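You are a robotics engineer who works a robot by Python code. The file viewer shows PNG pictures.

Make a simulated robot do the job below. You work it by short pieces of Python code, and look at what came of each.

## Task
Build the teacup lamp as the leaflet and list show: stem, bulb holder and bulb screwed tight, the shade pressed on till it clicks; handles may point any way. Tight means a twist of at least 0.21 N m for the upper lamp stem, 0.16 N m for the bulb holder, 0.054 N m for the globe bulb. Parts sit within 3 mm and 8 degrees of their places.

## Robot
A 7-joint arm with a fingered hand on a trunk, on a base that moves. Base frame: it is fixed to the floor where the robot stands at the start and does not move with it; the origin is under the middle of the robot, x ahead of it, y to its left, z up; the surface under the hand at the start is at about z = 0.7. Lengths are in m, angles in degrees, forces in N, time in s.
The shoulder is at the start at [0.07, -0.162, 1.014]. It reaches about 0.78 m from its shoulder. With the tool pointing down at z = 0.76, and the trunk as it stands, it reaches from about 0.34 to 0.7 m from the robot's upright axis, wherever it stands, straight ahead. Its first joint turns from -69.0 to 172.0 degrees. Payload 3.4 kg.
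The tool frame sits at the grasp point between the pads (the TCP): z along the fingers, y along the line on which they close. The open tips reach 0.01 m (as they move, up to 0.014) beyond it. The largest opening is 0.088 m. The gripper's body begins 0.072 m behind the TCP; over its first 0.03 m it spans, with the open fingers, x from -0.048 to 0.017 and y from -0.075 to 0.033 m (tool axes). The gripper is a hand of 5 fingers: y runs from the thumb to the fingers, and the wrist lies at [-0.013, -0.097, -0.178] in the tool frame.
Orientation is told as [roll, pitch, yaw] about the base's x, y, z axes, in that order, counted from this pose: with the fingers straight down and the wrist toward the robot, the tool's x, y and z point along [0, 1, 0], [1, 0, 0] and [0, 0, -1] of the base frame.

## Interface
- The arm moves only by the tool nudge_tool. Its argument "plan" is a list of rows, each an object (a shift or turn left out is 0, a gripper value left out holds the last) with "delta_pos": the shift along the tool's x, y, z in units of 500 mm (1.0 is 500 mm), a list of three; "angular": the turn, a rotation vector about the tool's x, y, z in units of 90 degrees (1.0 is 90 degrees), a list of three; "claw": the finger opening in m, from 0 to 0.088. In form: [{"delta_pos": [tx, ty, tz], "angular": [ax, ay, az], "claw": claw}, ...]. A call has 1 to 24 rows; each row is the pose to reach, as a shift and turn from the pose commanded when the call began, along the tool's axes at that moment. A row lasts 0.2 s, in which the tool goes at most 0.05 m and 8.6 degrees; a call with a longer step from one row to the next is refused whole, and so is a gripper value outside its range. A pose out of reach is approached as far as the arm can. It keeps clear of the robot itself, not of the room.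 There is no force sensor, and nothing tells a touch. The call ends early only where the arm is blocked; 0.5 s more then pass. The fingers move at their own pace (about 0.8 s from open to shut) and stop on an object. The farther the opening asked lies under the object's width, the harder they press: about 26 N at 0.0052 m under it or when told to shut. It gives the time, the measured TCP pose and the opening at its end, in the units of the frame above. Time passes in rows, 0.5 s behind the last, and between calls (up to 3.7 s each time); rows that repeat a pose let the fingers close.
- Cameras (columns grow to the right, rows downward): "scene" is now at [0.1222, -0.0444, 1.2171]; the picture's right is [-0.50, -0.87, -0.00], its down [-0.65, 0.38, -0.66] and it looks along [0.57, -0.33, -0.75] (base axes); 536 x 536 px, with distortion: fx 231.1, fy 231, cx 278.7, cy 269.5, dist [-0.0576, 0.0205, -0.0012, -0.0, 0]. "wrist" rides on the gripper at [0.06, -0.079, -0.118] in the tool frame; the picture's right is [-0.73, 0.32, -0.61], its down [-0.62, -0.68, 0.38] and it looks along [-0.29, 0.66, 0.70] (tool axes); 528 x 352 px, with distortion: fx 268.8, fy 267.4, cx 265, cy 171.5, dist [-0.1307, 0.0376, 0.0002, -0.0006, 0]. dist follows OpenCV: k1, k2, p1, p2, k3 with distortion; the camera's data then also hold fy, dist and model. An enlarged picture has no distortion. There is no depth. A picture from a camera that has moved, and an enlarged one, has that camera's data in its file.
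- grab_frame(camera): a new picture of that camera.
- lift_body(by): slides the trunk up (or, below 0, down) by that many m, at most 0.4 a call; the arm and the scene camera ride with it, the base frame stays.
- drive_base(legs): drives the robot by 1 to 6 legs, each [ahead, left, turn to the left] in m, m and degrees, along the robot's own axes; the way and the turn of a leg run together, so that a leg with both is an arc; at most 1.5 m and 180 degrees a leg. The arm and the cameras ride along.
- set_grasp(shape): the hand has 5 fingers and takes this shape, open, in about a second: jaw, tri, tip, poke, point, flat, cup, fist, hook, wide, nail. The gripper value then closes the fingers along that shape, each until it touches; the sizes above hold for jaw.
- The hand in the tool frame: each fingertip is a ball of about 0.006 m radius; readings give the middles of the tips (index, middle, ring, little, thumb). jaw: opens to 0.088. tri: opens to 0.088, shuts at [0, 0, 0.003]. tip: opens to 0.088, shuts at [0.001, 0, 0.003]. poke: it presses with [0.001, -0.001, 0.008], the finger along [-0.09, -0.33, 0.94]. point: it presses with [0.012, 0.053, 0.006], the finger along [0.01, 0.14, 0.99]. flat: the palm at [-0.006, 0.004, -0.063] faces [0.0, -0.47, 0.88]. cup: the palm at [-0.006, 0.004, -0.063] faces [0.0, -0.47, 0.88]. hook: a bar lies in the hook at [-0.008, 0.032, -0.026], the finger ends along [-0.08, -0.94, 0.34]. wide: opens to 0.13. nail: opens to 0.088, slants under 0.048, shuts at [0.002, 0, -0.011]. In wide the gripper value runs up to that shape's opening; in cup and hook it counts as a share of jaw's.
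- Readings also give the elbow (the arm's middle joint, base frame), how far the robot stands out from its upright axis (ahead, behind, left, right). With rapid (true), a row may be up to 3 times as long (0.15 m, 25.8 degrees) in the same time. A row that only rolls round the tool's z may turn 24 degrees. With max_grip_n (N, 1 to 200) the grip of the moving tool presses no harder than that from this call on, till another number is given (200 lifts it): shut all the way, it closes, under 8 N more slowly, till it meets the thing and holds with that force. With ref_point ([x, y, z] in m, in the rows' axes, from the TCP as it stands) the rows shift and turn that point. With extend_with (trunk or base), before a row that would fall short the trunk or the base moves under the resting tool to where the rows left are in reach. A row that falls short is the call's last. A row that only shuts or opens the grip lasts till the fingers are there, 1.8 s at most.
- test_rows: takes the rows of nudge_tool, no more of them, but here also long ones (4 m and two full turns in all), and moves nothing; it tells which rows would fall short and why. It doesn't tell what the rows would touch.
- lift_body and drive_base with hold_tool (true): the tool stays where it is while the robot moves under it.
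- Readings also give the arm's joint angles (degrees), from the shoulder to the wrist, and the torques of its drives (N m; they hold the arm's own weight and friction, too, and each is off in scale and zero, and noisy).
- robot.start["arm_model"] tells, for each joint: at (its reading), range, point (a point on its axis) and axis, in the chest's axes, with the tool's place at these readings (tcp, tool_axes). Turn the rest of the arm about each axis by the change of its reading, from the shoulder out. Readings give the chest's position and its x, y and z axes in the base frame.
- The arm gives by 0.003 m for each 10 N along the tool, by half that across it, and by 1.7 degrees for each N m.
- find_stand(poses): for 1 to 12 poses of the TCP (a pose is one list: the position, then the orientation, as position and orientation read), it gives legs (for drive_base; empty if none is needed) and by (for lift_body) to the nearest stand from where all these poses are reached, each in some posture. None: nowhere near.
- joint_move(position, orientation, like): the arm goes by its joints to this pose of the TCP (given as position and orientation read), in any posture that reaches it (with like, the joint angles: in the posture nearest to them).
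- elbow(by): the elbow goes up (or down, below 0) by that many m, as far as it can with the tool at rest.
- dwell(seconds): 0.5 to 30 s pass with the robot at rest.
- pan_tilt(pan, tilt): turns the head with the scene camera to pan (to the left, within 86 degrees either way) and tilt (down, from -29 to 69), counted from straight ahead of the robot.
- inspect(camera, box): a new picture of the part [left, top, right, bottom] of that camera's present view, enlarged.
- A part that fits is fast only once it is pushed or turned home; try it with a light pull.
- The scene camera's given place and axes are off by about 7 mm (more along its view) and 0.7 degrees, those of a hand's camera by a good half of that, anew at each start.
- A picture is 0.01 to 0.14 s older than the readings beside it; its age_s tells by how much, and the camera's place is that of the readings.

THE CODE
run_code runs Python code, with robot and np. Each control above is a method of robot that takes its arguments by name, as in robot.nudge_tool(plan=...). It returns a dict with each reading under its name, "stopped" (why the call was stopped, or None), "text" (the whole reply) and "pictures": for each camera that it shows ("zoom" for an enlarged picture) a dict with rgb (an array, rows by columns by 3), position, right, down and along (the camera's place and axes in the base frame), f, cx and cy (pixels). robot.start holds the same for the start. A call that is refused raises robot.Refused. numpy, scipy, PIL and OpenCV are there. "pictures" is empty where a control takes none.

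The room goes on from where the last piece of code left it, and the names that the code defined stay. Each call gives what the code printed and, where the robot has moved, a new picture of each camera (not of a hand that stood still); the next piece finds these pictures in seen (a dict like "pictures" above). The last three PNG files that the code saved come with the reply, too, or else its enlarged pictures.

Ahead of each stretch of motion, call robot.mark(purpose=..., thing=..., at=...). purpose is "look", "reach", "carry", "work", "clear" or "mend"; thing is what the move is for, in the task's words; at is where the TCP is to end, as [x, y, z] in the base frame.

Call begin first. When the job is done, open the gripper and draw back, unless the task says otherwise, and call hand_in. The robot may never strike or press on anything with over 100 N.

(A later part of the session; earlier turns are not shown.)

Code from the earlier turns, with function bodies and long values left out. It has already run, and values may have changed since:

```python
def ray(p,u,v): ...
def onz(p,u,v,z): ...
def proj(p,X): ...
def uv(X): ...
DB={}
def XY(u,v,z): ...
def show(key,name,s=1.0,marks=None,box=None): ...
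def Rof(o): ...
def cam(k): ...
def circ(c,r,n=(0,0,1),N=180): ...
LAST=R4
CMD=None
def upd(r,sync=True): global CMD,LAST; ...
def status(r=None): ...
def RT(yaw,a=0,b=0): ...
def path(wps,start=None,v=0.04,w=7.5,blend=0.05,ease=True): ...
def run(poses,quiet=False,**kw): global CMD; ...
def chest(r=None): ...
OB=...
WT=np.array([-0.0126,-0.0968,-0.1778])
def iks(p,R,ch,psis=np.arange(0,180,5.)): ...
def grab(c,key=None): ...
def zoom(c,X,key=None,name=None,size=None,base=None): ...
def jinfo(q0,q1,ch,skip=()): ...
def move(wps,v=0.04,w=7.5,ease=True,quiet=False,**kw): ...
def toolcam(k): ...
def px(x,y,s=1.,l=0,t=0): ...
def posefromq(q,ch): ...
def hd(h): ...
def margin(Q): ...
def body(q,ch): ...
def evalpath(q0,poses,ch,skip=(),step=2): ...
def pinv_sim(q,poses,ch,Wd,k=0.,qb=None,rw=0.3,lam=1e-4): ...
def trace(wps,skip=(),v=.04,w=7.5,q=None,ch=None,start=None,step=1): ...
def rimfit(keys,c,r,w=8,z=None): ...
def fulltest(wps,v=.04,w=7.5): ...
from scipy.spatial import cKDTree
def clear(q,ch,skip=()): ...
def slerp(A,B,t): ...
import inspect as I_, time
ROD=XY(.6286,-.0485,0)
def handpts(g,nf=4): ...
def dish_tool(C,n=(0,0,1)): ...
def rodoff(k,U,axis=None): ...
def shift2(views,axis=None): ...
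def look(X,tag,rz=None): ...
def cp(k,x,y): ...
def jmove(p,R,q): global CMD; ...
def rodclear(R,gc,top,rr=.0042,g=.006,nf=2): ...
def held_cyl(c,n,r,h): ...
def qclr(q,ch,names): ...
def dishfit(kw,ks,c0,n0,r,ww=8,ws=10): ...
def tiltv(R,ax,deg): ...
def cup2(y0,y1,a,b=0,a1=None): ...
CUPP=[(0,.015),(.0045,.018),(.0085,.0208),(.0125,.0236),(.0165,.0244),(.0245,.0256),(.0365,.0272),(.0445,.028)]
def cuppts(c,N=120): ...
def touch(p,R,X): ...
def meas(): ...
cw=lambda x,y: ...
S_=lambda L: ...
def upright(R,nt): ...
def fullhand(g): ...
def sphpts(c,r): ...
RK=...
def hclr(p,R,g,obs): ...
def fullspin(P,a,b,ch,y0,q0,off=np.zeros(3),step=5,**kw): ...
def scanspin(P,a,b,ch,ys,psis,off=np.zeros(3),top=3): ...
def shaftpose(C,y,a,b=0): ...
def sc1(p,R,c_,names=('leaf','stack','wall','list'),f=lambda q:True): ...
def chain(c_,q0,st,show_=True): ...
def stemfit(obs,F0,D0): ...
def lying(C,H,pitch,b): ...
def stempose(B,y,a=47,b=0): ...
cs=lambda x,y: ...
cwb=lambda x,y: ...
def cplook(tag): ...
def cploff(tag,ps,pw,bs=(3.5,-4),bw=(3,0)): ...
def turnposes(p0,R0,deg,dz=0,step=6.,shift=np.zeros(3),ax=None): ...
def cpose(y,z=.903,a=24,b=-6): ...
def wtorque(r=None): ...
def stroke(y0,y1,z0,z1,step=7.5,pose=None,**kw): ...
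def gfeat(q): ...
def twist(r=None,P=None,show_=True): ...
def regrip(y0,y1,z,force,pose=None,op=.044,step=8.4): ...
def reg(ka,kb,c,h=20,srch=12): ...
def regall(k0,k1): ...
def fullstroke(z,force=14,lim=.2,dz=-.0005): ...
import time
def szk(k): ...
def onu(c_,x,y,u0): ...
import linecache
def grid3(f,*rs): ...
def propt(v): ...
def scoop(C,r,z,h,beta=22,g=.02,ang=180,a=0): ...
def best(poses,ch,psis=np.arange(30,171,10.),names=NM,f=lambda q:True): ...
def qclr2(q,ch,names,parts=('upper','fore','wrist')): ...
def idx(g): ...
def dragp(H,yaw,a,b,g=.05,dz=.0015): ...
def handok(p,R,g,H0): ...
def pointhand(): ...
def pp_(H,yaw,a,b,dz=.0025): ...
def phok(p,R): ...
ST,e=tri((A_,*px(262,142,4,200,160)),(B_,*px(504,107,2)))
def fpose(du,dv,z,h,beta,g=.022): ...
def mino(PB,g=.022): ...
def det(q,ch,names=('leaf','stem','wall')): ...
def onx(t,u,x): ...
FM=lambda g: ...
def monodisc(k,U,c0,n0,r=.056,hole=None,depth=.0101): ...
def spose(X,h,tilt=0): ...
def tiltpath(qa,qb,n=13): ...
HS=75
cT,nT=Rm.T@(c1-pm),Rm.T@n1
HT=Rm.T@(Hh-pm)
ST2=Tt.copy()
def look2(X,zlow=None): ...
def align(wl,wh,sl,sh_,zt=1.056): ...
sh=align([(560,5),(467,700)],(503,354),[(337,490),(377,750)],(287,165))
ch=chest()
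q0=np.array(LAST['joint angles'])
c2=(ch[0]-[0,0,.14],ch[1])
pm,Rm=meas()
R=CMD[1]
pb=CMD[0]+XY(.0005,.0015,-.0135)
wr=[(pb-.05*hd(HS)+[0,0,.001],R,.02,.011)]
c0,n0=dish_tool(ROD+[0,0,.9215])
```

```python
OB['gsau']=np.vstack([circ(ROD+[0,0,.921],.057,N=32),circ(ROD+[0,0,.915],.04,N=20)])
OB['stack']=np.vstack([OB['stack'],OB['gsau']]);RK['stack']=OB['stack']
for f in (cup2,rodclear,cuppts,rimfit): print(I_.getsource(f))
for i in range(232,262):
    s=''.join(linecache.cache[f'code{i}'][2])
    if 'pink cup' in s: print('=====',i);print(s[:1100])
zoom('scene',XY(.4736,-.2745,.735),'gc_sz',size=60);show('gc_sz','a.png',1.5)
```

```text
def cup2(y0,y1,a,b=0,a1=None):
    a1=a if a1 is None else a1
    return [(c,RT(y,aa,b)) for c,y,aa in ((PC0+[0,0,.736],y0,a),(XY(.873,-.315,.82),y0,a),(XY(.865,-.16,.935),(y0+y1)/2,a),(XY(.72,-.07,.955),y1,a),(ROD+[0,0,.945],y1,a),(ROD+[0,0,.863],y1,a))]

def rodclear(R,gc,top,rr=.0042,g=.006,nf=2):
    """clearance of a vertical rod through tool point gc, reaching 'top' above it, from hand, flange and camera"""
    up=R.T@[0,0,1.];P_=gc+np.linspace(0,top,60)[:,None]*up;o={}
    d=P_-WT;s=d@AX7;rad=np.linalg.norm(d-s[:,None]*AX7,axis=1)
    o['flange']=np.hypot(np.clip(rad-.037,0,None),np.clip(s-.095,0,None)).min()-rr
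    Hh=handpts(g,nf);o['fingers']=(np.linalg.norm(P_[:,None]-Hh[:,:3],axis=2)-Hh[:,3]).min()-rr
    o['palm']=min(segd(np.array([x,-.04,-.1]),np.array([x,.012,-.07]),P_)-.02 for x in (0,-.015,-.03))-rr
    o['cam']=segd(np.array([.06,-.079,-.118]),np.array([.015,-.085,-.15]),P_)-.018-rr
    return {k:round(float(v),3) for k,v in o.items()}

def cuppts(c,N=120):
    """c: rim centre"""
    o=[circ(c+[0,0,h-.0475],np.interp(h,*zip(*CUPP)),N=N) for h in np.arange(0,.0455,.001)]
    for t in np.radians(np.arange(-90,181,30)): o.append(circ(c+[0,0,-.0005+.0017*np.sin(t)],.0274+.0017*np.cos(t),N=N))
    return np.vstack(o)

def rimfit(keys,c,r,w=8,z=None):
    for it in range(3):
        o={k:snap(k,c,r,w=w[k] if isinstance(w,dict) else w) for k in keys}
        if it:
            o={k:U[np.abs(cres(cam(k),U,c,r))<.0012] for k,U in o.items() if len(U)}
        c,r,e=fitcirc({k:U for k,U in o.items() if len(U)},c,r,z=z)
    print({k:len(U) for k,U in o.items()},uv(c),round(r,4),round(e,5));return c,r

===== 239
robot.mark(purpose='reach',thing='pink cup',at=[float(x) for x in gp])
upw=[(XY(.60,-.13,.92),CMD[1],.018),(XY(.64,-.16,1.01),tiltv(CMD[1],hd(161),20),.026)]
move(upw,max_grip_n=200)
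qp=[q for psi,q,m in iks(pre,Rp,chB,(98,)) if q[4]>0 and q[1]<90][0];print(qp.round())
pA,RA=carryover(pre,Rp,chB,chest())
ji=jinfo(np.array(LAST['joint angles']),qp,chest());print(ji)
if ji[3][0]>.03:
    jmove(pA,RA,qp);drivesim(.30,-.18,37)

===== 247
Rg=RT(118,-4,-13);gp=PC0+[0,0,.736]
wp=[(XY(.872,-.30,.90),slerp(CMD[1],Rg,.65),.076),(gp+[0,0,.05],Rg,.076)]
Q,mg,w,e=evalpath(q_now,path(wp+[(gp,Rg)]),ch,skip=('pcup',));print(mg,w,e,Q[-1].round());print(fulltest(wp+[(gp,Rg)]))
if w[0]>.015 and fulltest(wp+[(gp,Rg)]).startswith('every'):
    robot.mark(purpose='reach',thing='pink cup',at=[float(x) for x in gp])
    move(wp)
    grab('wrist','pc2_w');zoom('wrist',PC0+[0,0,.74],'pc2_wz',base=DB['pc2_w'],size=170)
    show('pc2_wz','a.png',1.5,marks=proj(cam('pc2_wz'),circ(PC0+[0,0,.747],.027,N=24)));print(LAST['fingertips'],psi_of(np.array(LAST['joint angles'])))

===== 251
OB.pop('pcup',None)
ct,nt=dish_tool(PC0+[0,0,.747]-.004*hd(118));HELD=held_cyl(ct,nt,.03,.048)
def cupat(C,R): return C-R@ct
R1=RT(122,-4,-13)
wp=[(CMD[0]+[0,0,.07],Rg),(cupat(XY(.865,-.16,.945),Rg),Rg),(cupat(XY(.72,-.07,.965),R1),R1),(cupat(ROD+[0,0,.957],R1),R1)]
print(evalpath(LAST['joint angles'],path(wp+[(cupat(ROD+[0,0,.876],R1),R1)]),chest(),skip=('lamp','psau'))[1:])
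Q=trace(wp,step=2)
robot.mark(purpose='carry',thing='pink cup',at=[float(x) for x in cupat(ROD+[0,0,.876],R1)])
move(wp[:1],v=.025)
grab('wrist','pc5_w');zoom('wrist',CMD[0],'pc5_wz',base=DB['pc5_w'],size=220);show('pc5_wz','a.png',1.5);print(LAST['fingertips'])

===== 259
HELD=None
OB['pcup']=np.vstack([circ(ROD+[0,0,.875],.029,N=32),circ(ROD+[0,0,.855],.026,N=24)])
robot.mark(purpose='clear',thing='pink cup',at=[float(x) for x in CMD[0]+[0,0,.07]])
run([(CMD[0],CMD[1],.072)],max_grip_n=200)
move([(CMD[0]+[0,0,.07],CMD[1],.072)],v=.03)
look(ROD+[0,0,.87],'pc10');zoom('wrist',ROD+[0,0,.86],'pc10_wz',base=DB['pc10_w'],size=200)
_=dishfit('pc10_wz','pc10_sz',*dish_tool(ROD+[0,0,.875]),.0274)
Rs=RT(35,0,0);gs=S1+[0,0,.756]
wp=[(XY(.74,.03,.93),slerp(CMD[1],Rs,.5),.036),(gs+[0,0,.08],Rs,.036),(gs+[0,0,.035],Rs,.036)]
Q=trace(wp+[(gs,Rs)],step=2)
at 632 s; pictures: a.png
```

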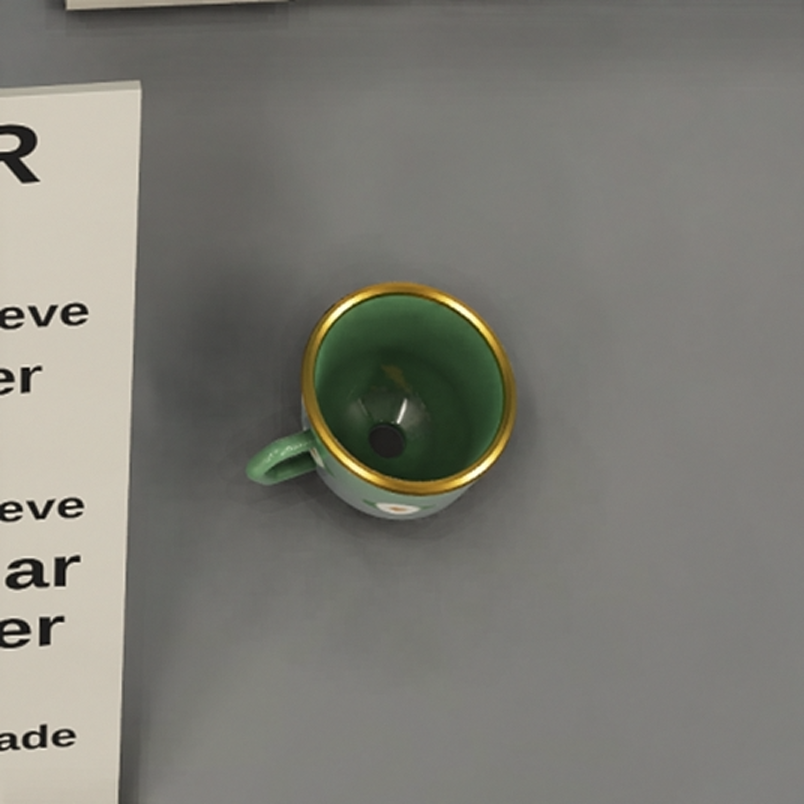

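```python
zoom('wrist',XY(.4736,-.2745,.74),'gc_wz',size=110)
GC0,r_=rimfit(['gc_sz'],XY(.4736,-.2745,.747),.0274,w=10,z=.747)
hx=onz(cam('gc_sz'),*px(256,472,1.5),.735);print('handle heading',np.degrees(np.arctan2(*uv(hx-GC0)[1::-1])))
for a in (25,32,40,48):
    print(a,[(b,min(rodclear(RT(0,a,b),np.array([0,.003,0]),.115,g=.05).values())) for b in (-20,-13,-6)],rodclear(RT(0,a,-13),np.array([0,.003,0]),.115,g=.05))
ch=chest();q0=np.array(LAST['joint angles']);res=[]
for a in (30,38):
 for y0 in (0,15,30,45):
  for y1 in (-10,10,30,50):
    R0_,R1_=RT(y0,a,-13),RT(y1,a,-13);g=GC0+[0,0,-.014]
    wps=[(XY(.55,-.25,.93),slerp(CMD[1],R0_,.5)),(g+[0,0,.07],R0_),(g,R0_),(g+[0,0,.12],R0_),(XY(.54,-.25,1.06),slerp(R0_,R1_,.6)),(ROD+[0,0,1.11],R1_),(ROD+[0,0,.945],R1_)]
    ps_=path(wps,v=.06,w=12,ease=False);Q=pinv_sim(q0,ps_,ch,None)
    res.append((round(margin(Q)),round(min(qclr(q,ch,('leaf','list')) for q in Q[::2]),3),round(min(body(q,ch) for q in Q[::2]),3),Q[:,1].max().round(),np.abs(Q[:,5]).min().round(),np.abs(np.diff(Q,axis=0)).max().round(),a,y0,y1,Q[-1].round()))
for r in sorted(res,key=lambda x:-min(x[0],600*x[1],300*x[2]))[:10]: print(r)
```

```text
{'gc_sz': 72} [ 0.4739 -0.2741  0.747 ] 0.0273 0.00028
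handle heading 111.38038070252756
25 [(-20, 0.01), (-13, 0.011), (-6, 0.008)] {'flange': 0.022, 'fingers': 0.013, 'palm': 0.011, 'cam': 0.038}
32 [(-20, 0.015), (-13, 0.018), (-6, 0.016)] {'flange': 0.034, 'fingers': 0.018, 'palm': 0.018, 'cam': 0.038}
40 [(-20, 0.018), (-13, 0.018), (-6, 0.018)] {'flange': 0.047, 'fingers': 0.018, 'palm': 0.025, 'cam': 0.044}
48 [(-20, 0.018), (-13, 0.018), (-6, 0.018)] {'flange': 0.059, 'fingers': 0.018, 'palm': 0.031, 'cam': 0.052}
(-49, np.float64(0.063), np.float64(0.183), np.float64(133.0), np.float64(1.0), np.float64(42.0), 38, 0, 50, array([-115.,  133.,   80.,   60.,  -39.,   42., -204.]))
(-56, np.float64(0.065), np.float64(0.219), np.float64(156.0), np.float64(3.0), np.float64(27.0), 30, 15, -10, array([ -80.,  154.,   10.,   99.,   -6.,  -32., -148.]))
(-56, np.float64(0.065), np.float64(0.219), np.float64(147.0), np.float64(2.0), np.float64(32.0), 30, 15, 10, array([ -81.,  147.,   14.,   92.,  -37.,  -19., -143.]))
(-56, np.float64(0.065), np.float64(0.219), np.float64(125.0), np.float64(1.0), np.float64(53.0), 30, 15, 30, array([-113.,  125.,   78.,   81.,  -82.,   23., -150.]))
(-56, np.float64(0.065), np.float64(0.219), np.float64(140.0), np.float64(0.0), np.float64(18.0), 30, 15, 50, array([ -93.,  140.,   36.,   67.,    2.,   28., -227.]))
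(-59, np.float64(0.064), np.float64(0.208), np.float64(141.0), np.float64(1.0), np.float64(71.0), 30, 0, 50, array([ -92.,  141.,   33.,   67.,    7.,   28., -231.]))
(-72, np.float64(0.063), np.float64(0.183), np.float64(122.0), np.float64(1.0), np.float64(44.0), 38, 0, -10, array([-137.,  122.,  104.,   99.,   21.,  -39., -234.]))
(-72, np.float64(0.063), np.float64(0.183), np.float64(127.0), np.float64(1.0), np.float64(58.0), 38, 0, 30, array([-138.,  127.,  115.,   77.,  -83.,   35., -161.]))
(-73, np.float64(0.066), np.float64(0.228), np.float64(143.0), np.float64(1.0), np.float64(18.0), 30, 30, 10, array([ -85.,  139.,   25.,   92.,  -15.,  -14., -175.]))
(-73, np.float64(0.066), np.float64(0.222), np.float64(102.0), np.float64(10.0), np.float64(30.0), 30, 30, 30, array([  27.,   43.,  -32.,   81., -113.,   56., -156.]))
at 632 s; pictures: 1393_zoom.png
```

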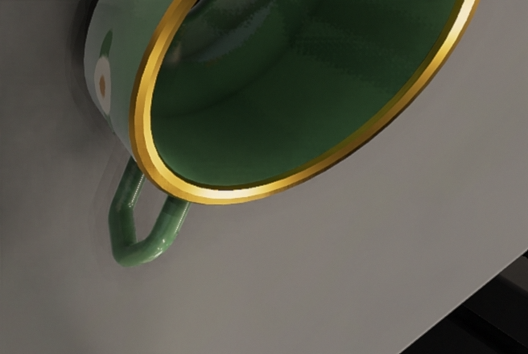

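```python
res=[];t0=time.time();g=GC0+[0,0,-.014]
for zt in (1.34,1.42):
 c_=(np.r_[ch[0][:2],zt],ch[1])
 for a in (32,):
  for y0 in (-5,15,35,55):
   for y1 in (-10,15,40,65):
    R0_,R1_=RT(y0,a,-13),RT(y1,a,-13)
    wps=[(g,R0_),(g+[0,0,.12],R0_),(XY(.54,-.25,1.06),slerp(R0_,R1_,.6)),(ROD+[0,0,1.11],R1_),(ROD+[0,0,.945],R1_)]
    ps_=path(wps,start=(g+[0,0,.07],R0_),v=.07,w=12,ease=False)
    for psi,q,m in iks(g+[0,0,.07],R0_,c_,(60,90,120)):
        if q[1]>85 or m<12: continue
        Q=pinv_sim(q,ps_,c_,None)
        if np.linalg.norm(posefromq(Q[-1],c_)[0]-wps[-1][0])>.002: continue
        res.append((round(margin(Q)),round(min(qclr(x,c_,('leaf','list')) for x in Q[::2]),3),round(min(body(x,c_) for x in Q[::3]),3),Q[:,1].max().round(),np.abs(Q[:,5]).min().round(),np.abs(np.diff(Q,axis=0)).max().round(),zt,y0,y1,psi,q.round(),Q[-1].round()))
print(time.time()-t0,q0)
for r in sorted(res,key=lambda x:-min(x[0],600*x[1],300*x[2],95-x[3],2*x[4]))[:12]: print(r)
```

```text
21.232876300811768 [ 49.5  66.3 -99.1  82.6 -20.6  22.4 -88.3]
(17, np.float64(0.071), np.float64(0.099), np.float64(63.0), np.float64(16.0), np.float64(47.0), 1.42, -5, 15, 90, array([-22.,  34.,  -8.,  66.,  97., -14., -13.]), array([ 18.,  35., -27.,  73.,  55., -44.,  33.]))
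(15, np.float64(0.071), np.float64(0.099), np.float64(73.0), np.float64(16.0), np.float64(47.0), 1.42, -5, 40, 90, array([-22.,  34.,  -8.,  66.,  97., -14., -13.]), array([ 30.,  32., -31.,  54.,  79., -54., -10.]))
(10, np.float64(0.071), np.float64(0.13), np.float64(79.0), np.float64(8.0), np.float64(41.0), 1.42, -5, 15, 120, array([ -15.,   47.,  -39.,   66., -127.,   -6., -125.]), array([  21.,   38.,  -34.,   73., -123.,   41., -144.]))
(10, np.float64(0.071), np.float64(0.13), np.float64(79.0), np.float64(8.0), np.float64(41.0), 1.42, -5, 15, 120, array([-15.,  47., -39.,  66.,  53.,   6.,  55.]), array([ 21.,  38., -34.,  73.,  57., -40.,  36.]))
(12, np.float64(0.08), np.float64(0.127), np.float64(85.0), np.float64(19.0), np.float64(40.0), 1.42, 15, 40, 90, array([-15.,  37., -11.,  56., 113., -30., -41.]), array([ 31.,  33., -35.,  54.,  81., -53.,  -9.]))
(10, np.float64(0.076), np.float64(0.152), np.float64(82.0), np.float64(41.0), np.float64(48.0), 1.42, 55, 40, 90, array([ 11.,  37., -32.,  26., 116., -58., -75.]), array([ 33.,  35., -40.,  54.,  86., -50.,  -9.]))
(10, np.float64(0.077), np.float64(0.153), np.float64(86.0), np.float64(33.0), np.float64(48.0), 1.42, 55, 40, 120, array([ 17.,  41., -66.,  26., 149., -53., -81.]), array([ 42.,  41., -66.,  54., 107., -40., -10.]))
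(8, np.float64(0.071), np.float64(0.13), np.float64(55.0), np.float64(8.0), np.float64(41.0), 1.42, -5, -10, 120, array([-15.,  47., -39.,  66.,  53.,   6.,  55.]), array([ 11.,  31., -23.,  84.,  22., -48.,  76.]))
(7, np.float64(0.08), np.float64(0.125), np.float64(46.0), np.float64(44.0), np.float64(39.0), 1.42, 15, 15, 60, array([-15.,  24.,  16.,  56.,  84., -45., -37.]), array([ 15.,  28., -14.,  73.,  49., -51.,  25.]))
(6, np.float64(0.071), np.float64(0.13), np.float64(55.0), np.float64(8.0), np.float64(41.0), 1.42, -5, -10, 120, array([ -15.,   47.,  -39.,   66., -127.,   -6., -125.]), array([  11.,   31.,  -23.,   84., -158.,   48., -104.]))
(5, np.float64(0.071), np.float64(0.094), np.float64(42.0), np.float64(31.0), np.float64(45.0), 1.42, -5, 15, 60, array([-21.,  19.,  18.,  66.,  76., -31., -16.]), array([ 15.,  26., -12.,  73.,  48., -52.,  24.]))
(10, np.float64(0.076), np.float64(0.152), np.float64(90.0), np.float64(22.0), np.float64(48.0), 1.42, 55, 15, 90, array([ 11.,  37., -32.,  26., 116., -58., -75.]), array([ 22.,  40., -38.,  73.,  59., -38.,  39.]))
at 632 s; pictures: none, as the robot has not moved
```

```python
res=[];t0=time.time();cH=(np.r_[ch[0][:2],1.45],ch[1])
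for zt in (1.28,1.34):
 c_=(np.r_[ch[0][:2],zt],ch[1]);up=np.array([0,0,1.45-zt])
 for y0 in (10,25,40):
   for y1 in (10,25,40):
    R0_,R1_=RT(y0,32,-13),RT(y1,32,-13)
    pa=path([(g,R0_),(g+[0,0,.03],R0_)],start=(g+[0,0,.07],R0_),v=.04,ease=False)
    pb_=path([(XY(.53,-.24,1.03),slerp(R0_,R1_,.6)),(XY(.60,-.11,1.11),R1_),(ROD+[0,0,1.11],R1_),(ROD+[0,0,1.075],R1_)],start=(g+[0,0,.03]+up,R0_),v=.045,ease=False)
    for psi,q,m in iks(g+[0,0,.07],R0_,c_,(60,75,90,110)):
        if q[1]>85 or m<12: continue
        Qa=pinv_sim(q,pa,c_,None);Qb=pinv_sim(Qa[-1],pb_,cH,None);Q=np.vstack([Qa,Qb])
        res.append((round(margin(Q)),round(min(qclr(x,c_,('leaf','list')) for x in Qa[::2]),3),round(min(body(x,c_) for x in Q[::3]),3),Q[:,1].max().round(),np.abs(Q[:,5]).min().round(),np.abs(np.diff(Q,axis=0)).max().round(),zt,y0,y1,psi,q.round(),Q[-1].round()))
print(time.time()-t0,q0)
for r in sorted(res,key=lambda x:-min(x[0],600*x[1],300*x[2],100-x[3],2*x[4],50-x[5]))[:12]: print(r)
```

```text
5.49802303314209 [ 49.5  66.3 -99.1  82.6 -20.6  22.4 -88.3]
(25, np.float64(0.099), np.float64(0.232), np.float64(74.0), np.float64(29.0), np.float64(15.0), 1.28, 40, 25, 110, array([-27.,  65., -14.,  89., 114., -34., -30.]), array([ 27.,  48., -36.,  87.,  67., -53.,  35.]))
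(23, np.float64(0.084), np.float64(0.186), np.float64(75.0), np.float64(16.0), np.float64(15.0), 1.34, 10, 25, 110, array([-30.,  54., -15.,  86.,  97., -13.,  -2.]), array([ 26.,  46., -32.,  87.,  66., -55.,  34.]))
(23, np.float64(0.099), np.float64(0.208), np.float64(75.0), np.float64(33.0), np.float64(14.0), 1.34, 40, 40, 110, array([-13.,  58., -29.,  73., 122., -35., -44.]), array([ 36.,  48., -44.,  77.,  84., -55.,  12.]))
(22, np.float64(0.093), np.float64(0.223), np.float64(71.0), np.float64(26.0), np.float64(11.0), 1.28, 25, 25, 110, array([-37.,  62.,  -6.,  95., 103., -25., -11.]), array([ 25.,  46., -31.,  87.,  66., -55.,  34.]))
(24, np.float64(0.099), np.float64(0.232), np.float64(78.0), np.float64(17.0), np.float64(24.0), 1.28, 40, 10, 110, array([-27.,  65., -14.,  89., 114., -34., -30.]), array([ 22.,  47., -32.,  95.,  50., -53.,  60.]))
(30, np.float64(0.099), np.float64(0.208), np.float64(78.0), np.float64(23.0), np.float64(19.0), 1.34, 40, 25, 110, array([-13.,  58., -29.,  73., 122., -35., -44.]), array([ 32.,  51., -44.,  87.,  70., -48.,  37.]))
(21, np.float64(0.084), np.float64(0.218), np.float64(69.0), np.float64(15.0), np.float64(15.0), 1.28, 10, 25, 110, array([-43.,  58.,  -1., 100.,  76., -17.,  24.]), array([ 24.,  44., -29.,  87.,  65., -57.,  33.]))
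(27, np.float64(0.093), np.float64(0.2), np.float64(79.0), np.float64(18.0), np.float64(17.0), 1.34, 25, 25, 110, array([-23.,  56., -21.,  80., 117., -24., -29.]), array([ 29.,  49., -40.,  87.,  69., -50.,  36.]))
(21, np.float64(0.093), np.float64(0.2), np.float64(75.0), np.float64(26.0), np.float64(13.0), 1.34, 25, 40, 110, array([-23.,  56., -21.,  80., 117., -24., -29.]), array([ 34.,  46., -40.,  77.,  82., -57.,  11.]))
(20, np.float64(0.093), np.float64(0.223), np.float64(73.0), np.float64(19.0), np.float64(20.0), 1.28, 25, 10, 110, array([-37.,  62.,  -6.,  95., 103., -25., -11.]), array([ 19.,  44., -27.,  95.,  49., -56.,  57.]))
(20, np.float64(0.084), np.float64(0.186), np.float64(68.0), np.float64(13.0), np.float64(25.0), 1.34, 10, 10, 110, array([-30.,  54., -15.,  86.,  97., -13.,  -2.]), array([ 19.,  43., -25.,  95.,  48., -57.,  56.]))
(20, np.float64(0.099), np.float64(0.18), np.float64(65.0), np.float64(40.0), np.float64(14.0), 1.34, 40, 25, 90, array([-19.,  48.,  -8.,  73., 101., -47., -36.]), array([ 24.,  44., -27.,  87.,  64., -58.,  32.]))
at 632 s; pictures: none, as the robot has not moved
```

```python
Rg=RT(38,32,-13);gp=GC0+[0,0,-.014]-.002*hd(38)
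wr=[(CMD[0]-.05*hd(75)+[0,0,.02],tiltv(CMD[1],hd(165),10),.076,.03)]
Qr=trace(wr)
for dz in (.07,.10):
  for psi,q,m in iks(gp+[0,0,dz],Rg,ch,(100,110,120)):
    if q[1]<85 and q[5]<0:
        print(dz,psi,q.round(),jinfo(Qr[-1],q,ch))
q=[q for psi,q,m in iks(gp+[0,0,.08],Rg,ch,(110,)) if q[1]<85 and q[5]<0][0];qpre=q
for s in np.linspace(0,1,11):
    qq=Qr[-1]+(q-Qr[-1])*s;p,R=posefromq(qq,ch);print(uv(p).round(3),sorted((float(x[0]),k,x[1]) for k,x in clear(qq,ch).items())[:1],{k:round(v,3) for k,v in hclr(p,R,.076,{k:OB[k] for k in ('list','stack','leaf','gcup')}).items()})
```

```text
[ 0.607 -0.136  0.919] [  51.   67. -101.   83.  -22.   23.  -86.] [(0.024, 'gsau', 'tips'), (0.024, 'stack', 'tips')]
[ 0.602 -0.154  0.926] [  58.   70. -108.   86.  -28.   22.  -79.] [(0.042, 'gsau', 'tips'), (0.042, 'stack', 'tips')]
[ 0.597 -0.171  0.934] [  65.   73. -116.   90.  -36.   22.  -71.] [(0.06, 'gsau', 'tips'), (0.06, 'stack', 'tips')]
[ 0.595 -0.178  0.937] [  68.   74. -118.   91.  -39.   22.  -67.] [(0.065, 'list', 'palm2'), (0.067, 'gsau', 'tips')]
0.07 100 [-19.  53. -16.  74. 110. -39. -38.] (np.float64(0.104), np.float64(0.789), np.float64(0.402), (0.023, 'leaf', 'tips'))
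0.07 110 [-15.  58. -27.  74. 122. -33. -42.] (np.float64(0.102), np.float64(0.789), np.float64(0.379), (0.029, 'gcup', 'tips'))
0.07 120 [ -9.  62. -41.  74. 136. -28. -50.] (np.float64(0.102), np.float64(0.79), np.float64(0.364), (0.03, 'gcup', 'tips'))
0.1 100 [-25.  55. -10.  82. 106. -39. -30.] (np.float64(0.09), np.float64(0.813), np.float64(0.373), (0.024, 'gsau', 'tips'))
0.1 110 [-22.  61. -20.  82. 117. -33. -35.] (np.float64(0.09), np.float64(0.813), np.float64(0.348), (0.038, 'gsau', 'tips'))
0.1 120 [-15.  67. -34.  82. 131. -27. -43.] (np.float64(0.091), np.float64(0.815), np.float64(0.333), (0.048, 'gsau', 'tips'))
[ 0.595 -0.178  0.937] [(0.065, 'list', 'palm2')] {'list': 0.061, 'stack': 0.076, 'leaf': 0.108, 'gcup': 0.171, 'wall': 0.302, 'floor': 0.178}
[ 0.622 -0.162  0.938] [(0.045, 'gsau', 'tips')] {'list': 0.059, 'stack': 0.051, 'leaf': 0.098, 'gcup': 0.185, 'wall': 0.306, 'floor': 0.18}
[ 0.645 -0.162  0.932] [(0.039, 'gsau', 'tips')] {'list': 0.074, 'stack': 0.036, 'leaf': 0.078, 'gcup': 0.193, 'wall': 0.298, 'floor': 0.177}
[ 0.66  -0.175  0.916] [(0.052, 'gsau', 'tips')] {'list': 0.09, 'stack': 0.044, 'leaf': 0.049, 'gcup': 0.192, 'wall': 0.283, 'floor': 0.166}
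[ 0.662 -0.198  0.892] [(0.036, 'leaf', 'tips')] {'list': 0.092, 'stack': 0.054, 'leaf': 0.034, 'gcup': 0.182, 'wall': 0.284, 'floor': 0.147}
[ 0.648 -0.224  0.863] [(0.035, 'leaf', 'tips')] {'list': 0.089, 'stack': 0.067, 'leaf': 0.035, 'gcup': 0.165, 'wall': 0.306, 'floor': 0.124}
[ 0.62  -0.249  0.834] [(0.042, 'leaf', 'tips')] {'list': 0.086, 'stack': 0.089, 'leaf': 0.039, 'gcup': 0.136, 'wall': 0.341, 'floor': 0.101}
[ 0.58  -0.266  0.811] [(0.061, 'leaf', 'tips')] {'list': 0.087, 'stack': 0.099, 'leaf': 0.053, 'gcup': 0.095, 'wall': 0.359, 'floor': 0.082}
[ 0.537 -0.275  0.798] [(0.05, 'gcup', 'tips')] {'list': 0.091, 'stack': 0.114, 'leaf': 0.076, 'gcup': 0.055, 'wall': 0.378, 'floor': 0.072}
[ 0.498 -0.277  0.799] [(0.037, 'gcup', 'tips')] {'list': 0.093, 'stack': 0.132, 'leaf': 0.102, 'gcup': 0.043, 'wall': 0.399, 'floor': 0.07}
[ 0.473 -0.276  0.814] [(0.05, 'gcup', 'tips')] {'list': 0.087, 'stack': 0.149, 'leaf': 0.118, 'gcup': 0.042, 'wall': 0.421, 'floor': 0.08}
at 632 s; pictures: none, as the robot has not moved
```

```python
qpre=[q for psi,q,m in iks(gp+[0,0,.085],Rg,ch,(112,)) if q[1]<85 and q[5]<0][0]
for X,tl in ((XY(.56,-.24,.95),15),(XY(.53,-.27,.94),25),(XY(.55,-.26,.93),30)):
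    wr=[(CMD[0]-.04*hd(75)+[0,0,.008],tiltv(CMD[1],hd(165),5),.076,.03),(X,tiltv(CMD[1],hd(165),tl),.076,.04)]
    ps_=path(wr);Qr,m,w,e=evalpath(q0,ps_,ch);o={}
    for s in np.linspace(0,1,15):
        p,R=posefromq(Qr[-1]+(qpre-Qr[-1])*s,ch)
        for k,v in hclr(p,R,.076,{k:OB[k] for k in ('list','stack','leaf','gcup')}).items(): o[k]=round(min(o.get(k,9),v),3)
    print(m,w,Qr[-1].round(),o,jinfo(Qr[-1],qpre,ch))
```

```text
26 (0.024, 'gsau', 'tips') [  71.   85. -121.   99.  -54.   26.  -58.] {'list': 0.07, 'stack': 0.072, 'leaf': 0.045, 'gcup': 0.047, 'wall': 0.287, 'floor': 0.079} (np.float64(0.11), np.float64(0.809), np.float64(0.388), (0.046, 'gcup', 'tips'))
17 (0.024, 'gsau', 'tips') [  80.   89. -130.  105.  -78.   31.  -35.] {'list': 0.06, 'stack': 0.066, 'leaf': 0.049, 'gcup': 0.047, 'wall': 0.296, 'floor': 0.08} (np.float64(0.13), np.float64(0.811), np.float64(0.415), (0.047, 'gcup', 'tips'))
8 (0.024, 'gsau', 'tips') [  89.   82. -139.  102.  -80.   32.  -28.] {'list': 0.048, 'stack': 0.036, 'leaf': 0.048, 'gcup': 0.047, 'wall': 0.298, 'floor': 0.078} (np.float64(0.121), np.float64(0.808), np.float64(0.414), (0.045, 'gcup', 'tips'))
at 632 s; pictures: none, as the robot has not moved
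```

```python
robot.mark(purpose='reach',thing='green cup',at=[float(x) for x in gp])
wr=[(CMD[0]-.04*hd(75)+[0,0,.008],tiltv(CMD[1],hd(165),5),.04,.03),(XY(.56,-.24,.945),tiltv(CMD[1],hd(165),15),.076,.04)]
move(wr)
ji=jinfo(np.array(LAST['joint angles']),qpre,chest());print(ji);assert ji[3][0]>.035
jmove(gp+[0,0,.085],Rg,qpre)
grab('wrist','gc_w');zoom('wrist',GC0,'gc_wz',base=DB['gc_w'],size=170)
c_,r_=rimfit(['gc_wz'],GC0,.0274,w=14,z=.747)
show('gc_wz','a.png',1.5,marks=proj(cam('gc_wz'),circ(c_,r_,N=24)));print(np.array(LAST['fingertips'])[[0,1,4]])
```

```text
t 634.6 stop None pos [ 0.4506 -0.4111  0.9468] uv [ 0.5612 -0.2391  0.9468] ori [-27.8, 62.4, -154.9] grip 0.0765 tri
  q [69.3, 84.8, -119.4, 99.3, -54.0, 25.3, -57.3] tq [4.65, 3.87, 3.17, 0.85, 0.14, -0.11, 0.01] elbow uv [ 0.412  -0.4724  1.3101] base [0.0309, -0.1444, 11.3] chest z 1.3401
  meas-cmd mm [1.4 0.5 1.8] deg [ 0.14 -0.12 -0.19]
(np.float64(0.109), np.float64(0.807), np.float64(0.383), (0.044, 'leaf', 'tips'))
t 638.8 stop None pos [ 0.3539 -0.4144  0.8181] uv [ 0.471  -0.2741  0.8181] ori [32.2, 13.1, 18.7] grip 0.0765 tri
  q [-18.4, 59.8, -24.5, 79.2, 118.4, -32.3, -37.1] tq [2.3, 9.71, 2.81, 1.32, 0.25, -0.13, -0.06] elbow uv [ 0.3289 -0.4696  1.1745] base [0.0309, -0.1444, 11.3] chest z 1.3396
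  meas-cmd mm [-0.8  1.6  0.1] deg [ 0.15  0.16 -0.05]
{'gc_wz': 38} [ 0.4732 -0.2749  0.747 ] 0.0277 0.00023
[[ 0.0082  0.0444  0.003 ]
 [-0.0068  0.0452  0.0027]
 [ 0.0002 -0.0454  0.0031]]
at 639 s; pictures: scene, wrist, a.png
```

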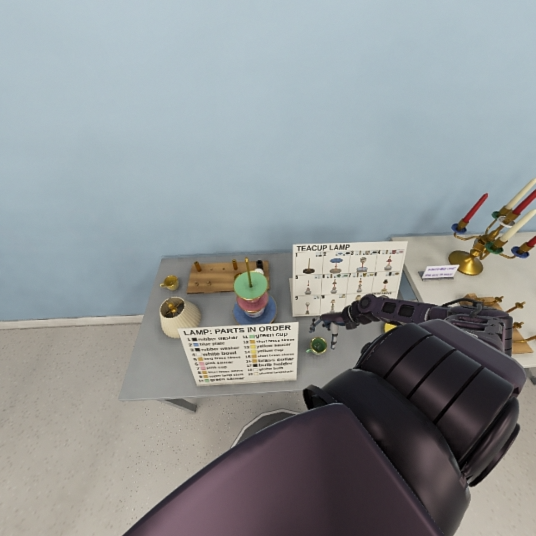

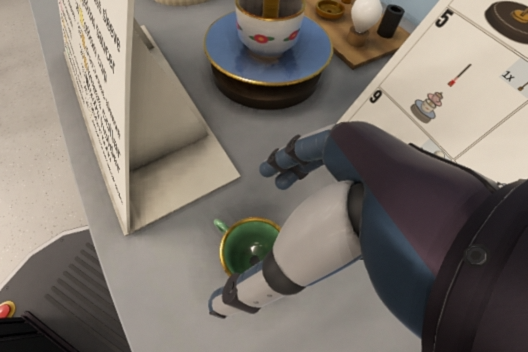

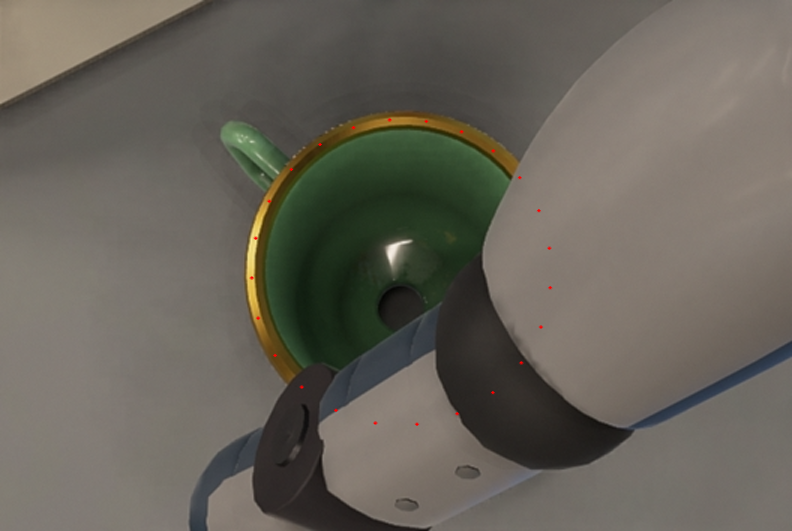

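```python
GC0=XY(.4735,-.2745,.747);CP=cuppts(GC0);T_=cKDTree(CP)
def ringclr(p,R):
    H=fullhand(.05)[54:84];return (T_.query(p+H[:,:3]@R.T)[0]-H[:,3]).min()
for a in (24,28,32):
  for dz in (-.014,-.011):
    R=RT(38,a,-13);p=GC0+[0,0,dz]-.002*hd(38);print(a,dz,round(ringclr(p,R),4),touch(p,R,CP))
print(np.array(LAST['fingertips']))
```

```text
24 -0.014 0.001 [(np.float64(0.057), array([-0.009,  0.034,  0.004,  0.006])), (np.float64(0.0595), array([ 0.   , -0.036, -0.008,  0.007]))]
24 -0.011 0.0029 [(np.float64(0.058), array([-0.009,  0.035,  0.004,  0.006])), (np.float64(0.0575), array([ 0.   , -0.035, -0.005,  0.007]))]
28 -0.014 0.001 [(np.float64(0.057), array([-0.009,  0.034,  0.004,  0.006])), (np.float64(0.0595), array([ 0.   , -0.036, -0.008,  0.007]))]
28 -0.011 0.0024 [(np.float64(0.058), array([-0.009,  0.035,  0.004,  0.006])), (np.float64(0.0575), array([ 0.   , -0.035, -0.005,  0.007]))]
32 -0.014 0.0013 [(np.float64(0.0575), array([-0.009,  0.035,  0.004,  0.006])), (np.float64(0.059), array([ 0.   , -0.036, -0.008,  0.007]))]
32 -0.011 0.0022 [(np.float64(0.0585), array([-0.009,  0.035,  0.004,  0.006])), (np.float64(0.0575), array([ 0.   , -0.035, -0.005,  0.007]))]
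[[ 0.0082  0.0444  0.003 ]
 [-0.0068  0.0452  0.0027]
 [-0.0215 -0.0063 -0.0466]
 [-0.0308 -0.007  -0.0526]
 [ 0.0002 -0.0454  0.0031]]
at 639 s; pictures: none, as the robot has not moved
```

```python
pm_,Rm_=np.array([0.5313,-0.3228,0.917]),Rof([-55.2,73.5,179.6]);q_=cam('r_sz')
def toolpt(u,x):
    o,d=ray(q_,*u);o=Rm_.T@(o-pm_);d=Rm_.T@d;return o+d*(x-o[0])/d[0]
H=fullhand(.0208)
show('r_sz','a.png',6,box=(385,215,536,400),marks=np.vstack([proj(q_,pm_+H[54:84,:3]@Rm_.T),proj(q_,pm_+np.array([[.0074,.0168,.0044],[-.007,.0162,.0042],[-.0004,-.0184,.0033]])@Rm_.T)]))
```

```text
at 639 s; pictures: a.png
```

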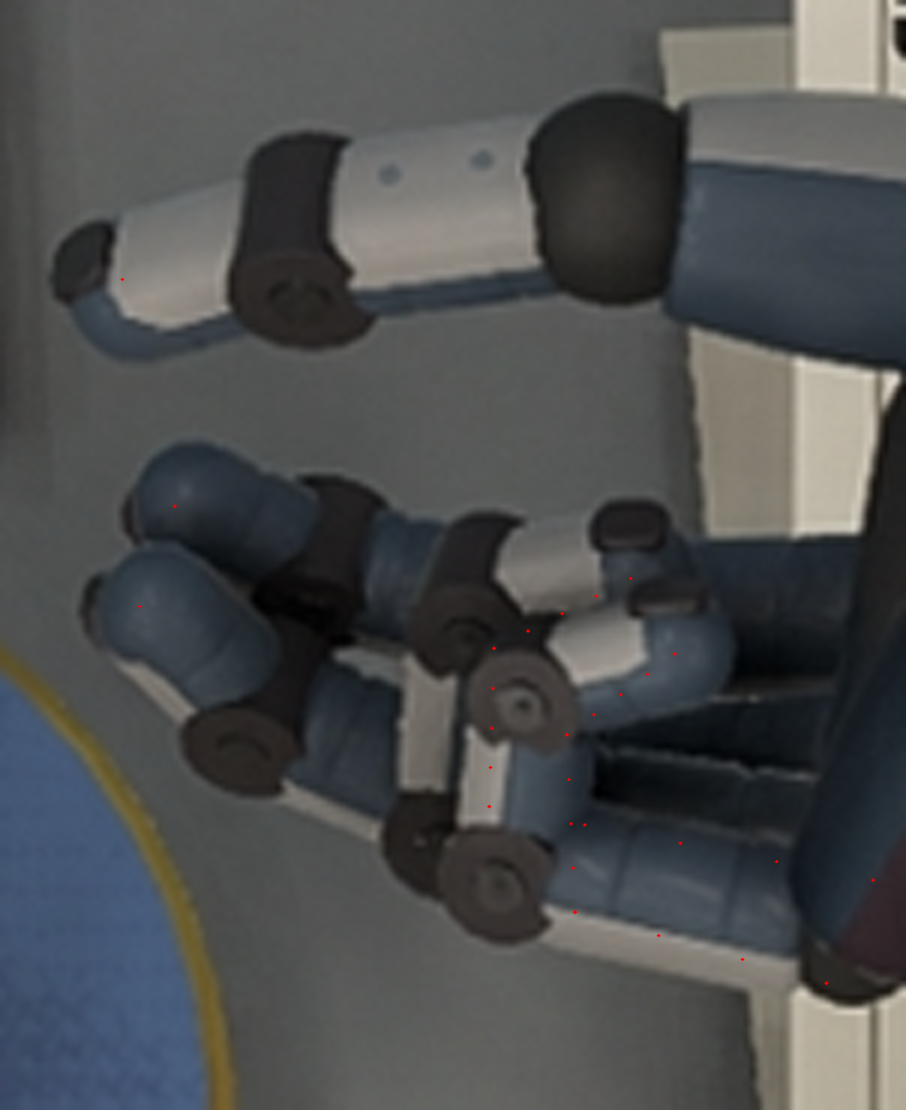

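```python
def fullhand(g):
    def chain(pts,rs,n=6):
        return np.array([np.r_[np.array(a)*(1-t)+np.array(b)*t,r0*(1-t)+r1*t] for (a,b),(r0,r1) in zip(zip(pts,pts[1:]),zip(rs,rs[1:])) for t in np.linspace(0,1,n)])
    y=.006+.0465*g/.1;s=(y-.016)/.016
    H=[chain([(.007,.027,-.066),(.007,.0315+.0101*s,-.026),(.007,.024+.0152*s,-.006),(.007,y,.0035)],[.01,.008,.007,.006]),
       chain([(-.008,.027,-.066),(-.008,.038+.0101*s,-.024),(-.008,.0255+.0152*s,-.005),(-.007,y,.003)],[.01,.0085,.007,.006]),handpts(g,2)[36:]]
    H+=[chain([(-.023,.027,-.067),(-.023,.024,-.026),(-.022,.002,-.031),(-.021,-.006,-.047)],[.01,.008,.007,.006],5),chain([(-.038,.027,-.073),(-.037,.022,-.035),(-.033,.002,-.037),(-.031,-.007,-.053)],[.01,.008,.007,.006],5)]
    for x in (0,-.015,-.028): H.append(chain([(x,-.04,-.1),(x,.012,-.078)],[.02,.018],5))
    H.append(chain([(.06,-.079,-.118),(.065,-.092,-.135)],[.022,.022],5));H.append(chain([(-.013,-.05,-.115),tuple(WT)],[.04,.042],5))
    return np.vstack(H)
print(CUPP)
ch=chest();q0=np.array(LAST['joint angles'])
for a,b,dz,dx in ((36,-12,-.012,-.002),(40,-11,-.012,-.0025),(44,-11,-.012,-.002)):
    R=RT(38,a,b);p=GC0+[0,0,dz]-.0015*hd(38)+dx*hd(128);print(a,round(ringclr(p,R),4),touch(p,R,CP))
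    for y1 in (25,38):
        R1_=RT(y1,a,b);Qa=pinv_sim(q0,path([(p+[0,0,.04],R),(p,R),(p+[0,0,.03],R)],v=.03),ch,None)
        Qb=pinv_sim(Qa[-1],path([(XY(.53,-.24,1.03),slerp(R,R1_,.6)),(XY(.60,-.11,1.11),R1_),(ROD+[0,0,1.11],R1_),(ROD+[0,0,1.075],R1_)],start=(p+[0,0,.14],R),v=.045),cH,None);Q=np.vstack([Qa,Qb])
        print('   ',y1,margin(Q).round(),Q[:,1].max().round(),np.abs(Q[:,5]).min().round(),np.abs(np.diff(Q,axis=0)).max().round(),Q[-1].round())
```

```text
[(0, 0.015), (0.0045, 0.018), (0.0085, 0.0208), (0.0125, 0.0236), (0.0165, 0.0244), (0.0245, 0.0256), (0.0365, 0.0272), (0.0445, 0.028)]
36 0.002 [(np.float64(0.056), array([-0.009,  0.034,  0.004,  0.006])), (np.float64(0.058), array([ 0.   , -0.035, -0.005,  0.007]))]
    25 33.0 75.0 26.0 16.0 [ 29.  51. -42.  86.  75. -45.  34.]
    38 27.0 71.0 35.0 13.0 [ 33.  48. -41.  76.  87. -53.  11.]
40 0.0036 [(np.float64(0.056), array([-0.009,  0.034,  0.004,  0.006])), (np.float64(0.0575), array([ 0.   , -0.035, -0.008,  0.007]))]
    25 26.0 73.0 28.0 16.0 [ 29.  52. -43.  85.  81. -40.  30.]
    38 26.0 69.0 36.0 16.0 [ 32.  48. -41.  74.  93. -51.   7.]
44 0.0043 [(np.float64(0.0565), array([-0.009,  0.034,  0.004,  0.006])), (np.float64(0.0575), array([ 0.   , -0.035, -0.008,  0.007]))]
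    25 19.0 71.0 30.0 20.0 [ 28.  52. -44.  83.  89. -37.  26.]
    38 19.0 67.0 36.0 20.0 [ 32.  47. -40.  72.  98. -52.   4.]
at 639 s; pictures: none, as the robot has not moved
```

```python
Rg=RT(38,40,-11);gp=GC0+[0,0,-.012]-.0015*hd(38)-.0025*hd(128)
move([(gp+[0,0,.035]-.004*hd(128),Rg,None,.025),(gp,Rg,None,.012)])
grab('wrist','gc_w');zoom('wrist',GC0,'gc_wz',base=DB['gc_w'],size=230)
c_,r_=rimfit(['gc_wz'],GC0,.0274,w=14,z=.747)
pm,Rm=meas();print('TCP-cup mm along y,x',(pm-c_)@hd(38)*1000,(pm-c_)@hd(128)*1000,(pm-c_)[2]*1000)
show('gc_wz','a.png',1.5,marks=proj(cam('gc_wz'),circ(c_,r_,N=24)))
zoom('scene',GC0,'gc_sz',size=70);show('gc_sz','b.png',1.5)
```

```text
t 641.1 stop None pos [ 0.3558 -0.4198  0.7359] uv [ 0.4746 -0.2786  0.7359] ori [39.9, 11.1, 18.7] grip 0.0765 tri
  q [3.0, 37.3, -20.3, 28.2, 122.6, -58.6, -68.1] tq [2.61, 9.46, 1.48, 1.1, 0.5, -0.44, -0.08] elbow uv [ 0.3432 -0.365   1.0902] base [0.0309, -0.1444, 11.3] chest z 1.3396
  meas-cmd mm [ 0.3 -1.4  0.9] deg [-0.13  0.06  0.02]
{'gc_wz': 57} [ 0.4724 -0.2737  0.747 ] 0.0277 0.00028
TCP-cup mm along y,x -1.3347175857049682 -5.1340095255513 -11.099999999999998
at 641 s; pictures: scene, wrist, a.png, b.png
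```

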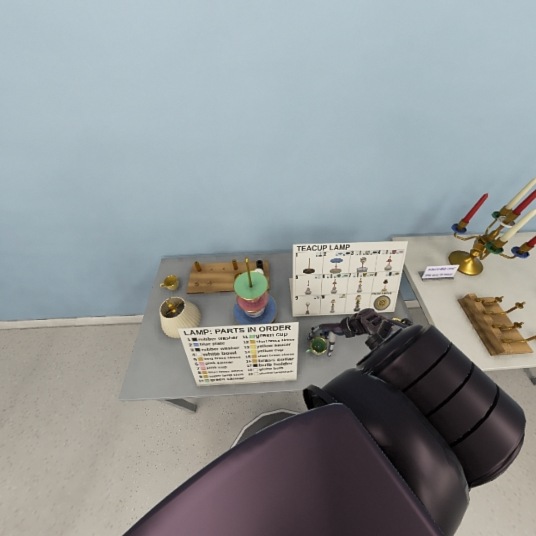

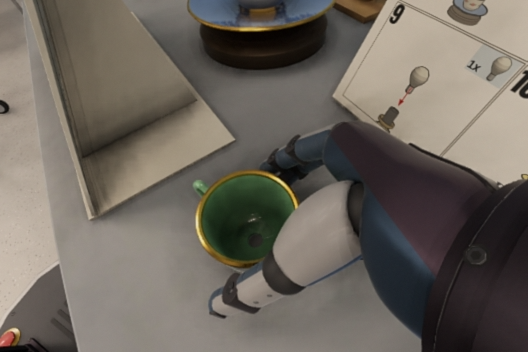

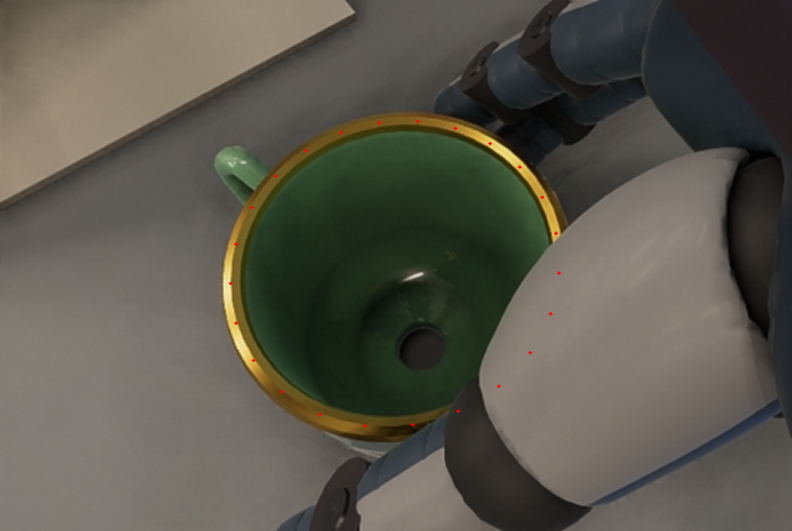

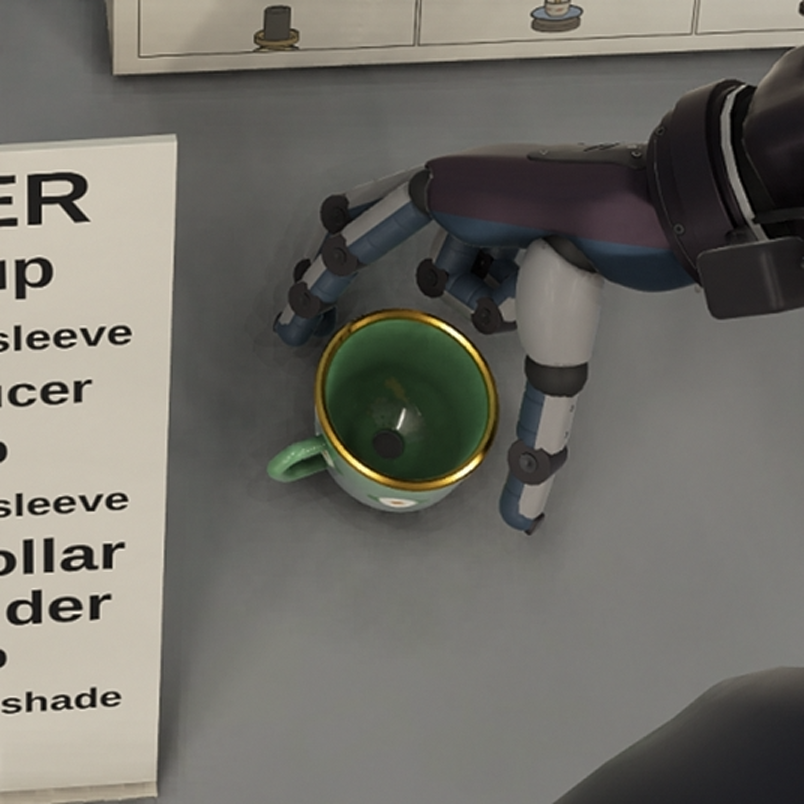

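```python
gp2=gp+.0028*hd(128)+[0,0,-.0008]
run([(gp2,Rg,None),(gp2,Rg,None)],quiet=True)
run([(gp2,Rg,0.0)],max_grip_n=6);print(np.array(LAST['fingertips'])[[0,1,4]])
grab('wrist','gc_w');zoom('wrist',GC0,'gc_wz',base=DB['gc_w'],size=230);show('gc_wz','c.png',1.5)
```

```text
t 643.4 stop None pos [ 0.3541 -0.4151  0.7345] uv [ 0.4714 -0.2747  0.7345] ori [39.9, 11.0, 18.7] grip 0.0517 tri
  q [1.9, 37.3, -20.2, 30.2, 122.6, -57.6, -67.2] tq [2.44, 9.41, 1.39, 1.37, 0.43, -0.37, 0.0] elbow uv [ 0.3415 -0.3671  1.0913] base [0.0309, -0.1444, 11.3] chest z 1.3396
  meas-cmd mm [-0.5  0.7  0.3] deg [-0.09 -0.03  0.02]
[[ 0.0075  0.0303  0.0039]
 [-0.0068  0.0296  0.0037]
 [ 0.0007 -0.0337  0.0029]]
at 643 s; pictures: scene, wrist, c.png
```

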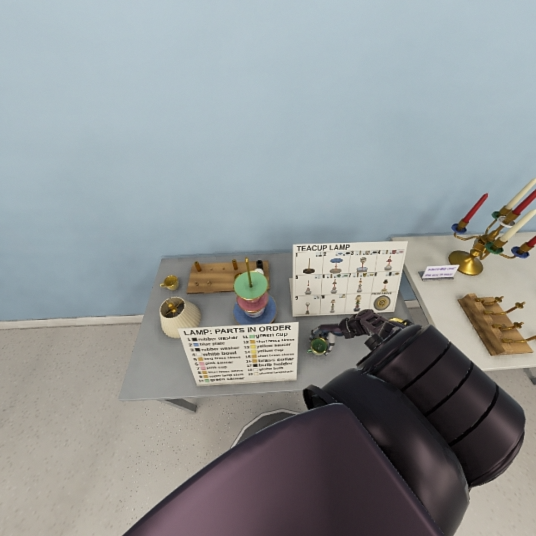

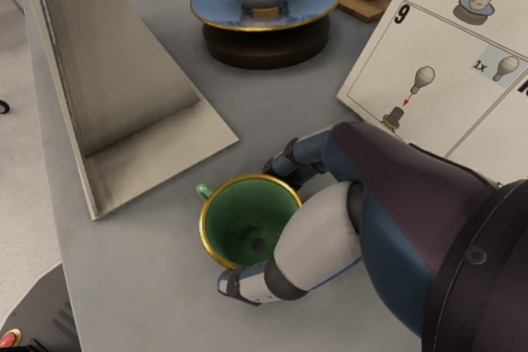

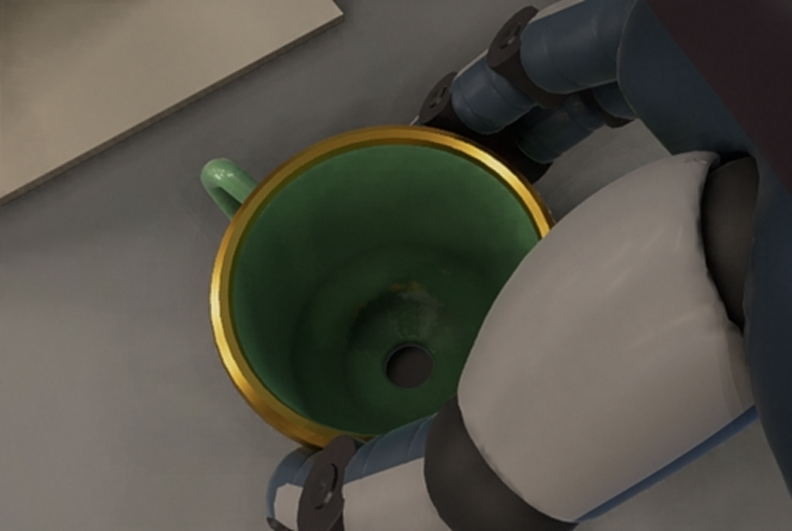

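```python
OB.pop('gcup',None)
robot.mark(purpose='carry',thing='green cup',at=[float(x) for x in ROD+[0,0,.946]])
ct,nt=dish_tool(GC0);HELD=held_cyl(ct,nt,.03,.048)
move([(CMD[0]+[0,0,.04],Rg,0.0,.015)],quiet=True)
grab('wrist','gc_w');grab('scene','gc_s');zoom('wrist',CMD[0]+[0,0,.012],'gc_wz',base=DB['gc_w'],size=230);zoom('scene',CMD[0],'gc_sz',base=DB['gc_s'],size=70)
ct,nt=dishfit('gc_wz','gc_sz',ct,nt,.0274,ww=14);print(np.array(LAST['fingertips'])[[0,1,4]])
assert (Rg@nt)[2]>.99
upd(robot.lift_body(by=1.45-LAST['chest position'][2]))
def cupat(C,R): return C-R@ct
R1=upright(RT(30,40,-11),nt)
wp=[(XY(.52,-.26,1.02),slerp(Rg,R1,.5)),(cupat(XY(.585,-.14,1.125),R1),R1),(cupat(ROD+[0,0,1.128],R1),R1)]
Q=trace(wp,step=2);print(fulltest(wp))
```

```text
dish [ 0.4722 -0.2749  0.788 ] normal uv [0.05  0.04  0.998] [58, 83] 0.00029 tool [ 0.0089 -0.003  -0.0101] [ 0.637 -0.129 -0.76 ]
[[ 0.0065  0.0293  0.0043]
 [-0.0067  0.0293  0.0026]
 [ 0.0005 -0.0331  0.0032]]
[ 0.476 -0.275  0.894] [-10.  47. -20.  56. 124. -49. -53.] [(0.056, 'list', 'held'), (0.124, 'prop', 'held')]
[ 0.497 -0.268  0.954] [-17.  57. -17.  74. 126. -42. -41.] [(0.051, 'list', 'held'), (0.145, 'prop', 'held')]
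[ 0.523 -0.251  1.02 ] [-22.  67. -14.  87. 128. -36. -30.] [(0.074, 'list', 'held'), (0.164, 'gsau', 'tips')]
[ 0.552 -0.202  1.064] [-10.  73. -23.  95. 121. -30. -13.] [(0.107, 'list', 'held'), (0.132, 'stem', 'tips')]
[ 0.582 -0.146  1.102] [  8.  71. -33.  98. 103. -32.  10.] [(0.082, 'stem', 'held'), (0.15, 'gsau', 'held')]
[ 0.614 -0.082  1.113] [ 24.  60. -38.  93.  89. -40.  23.] [(0.027, 'stem', 'held'), (0.156, 'gsau', 'held')]
[ 0.63  -0.048  1.114] [ 30.  54. -40.  88.  85. -43.  25.] [(0.025, 'stem', 'held'), (0.162, 'gsau', 'held')]
every row is in reach
at 647 s; pictures: scene, wrist, a.png, b.png
```

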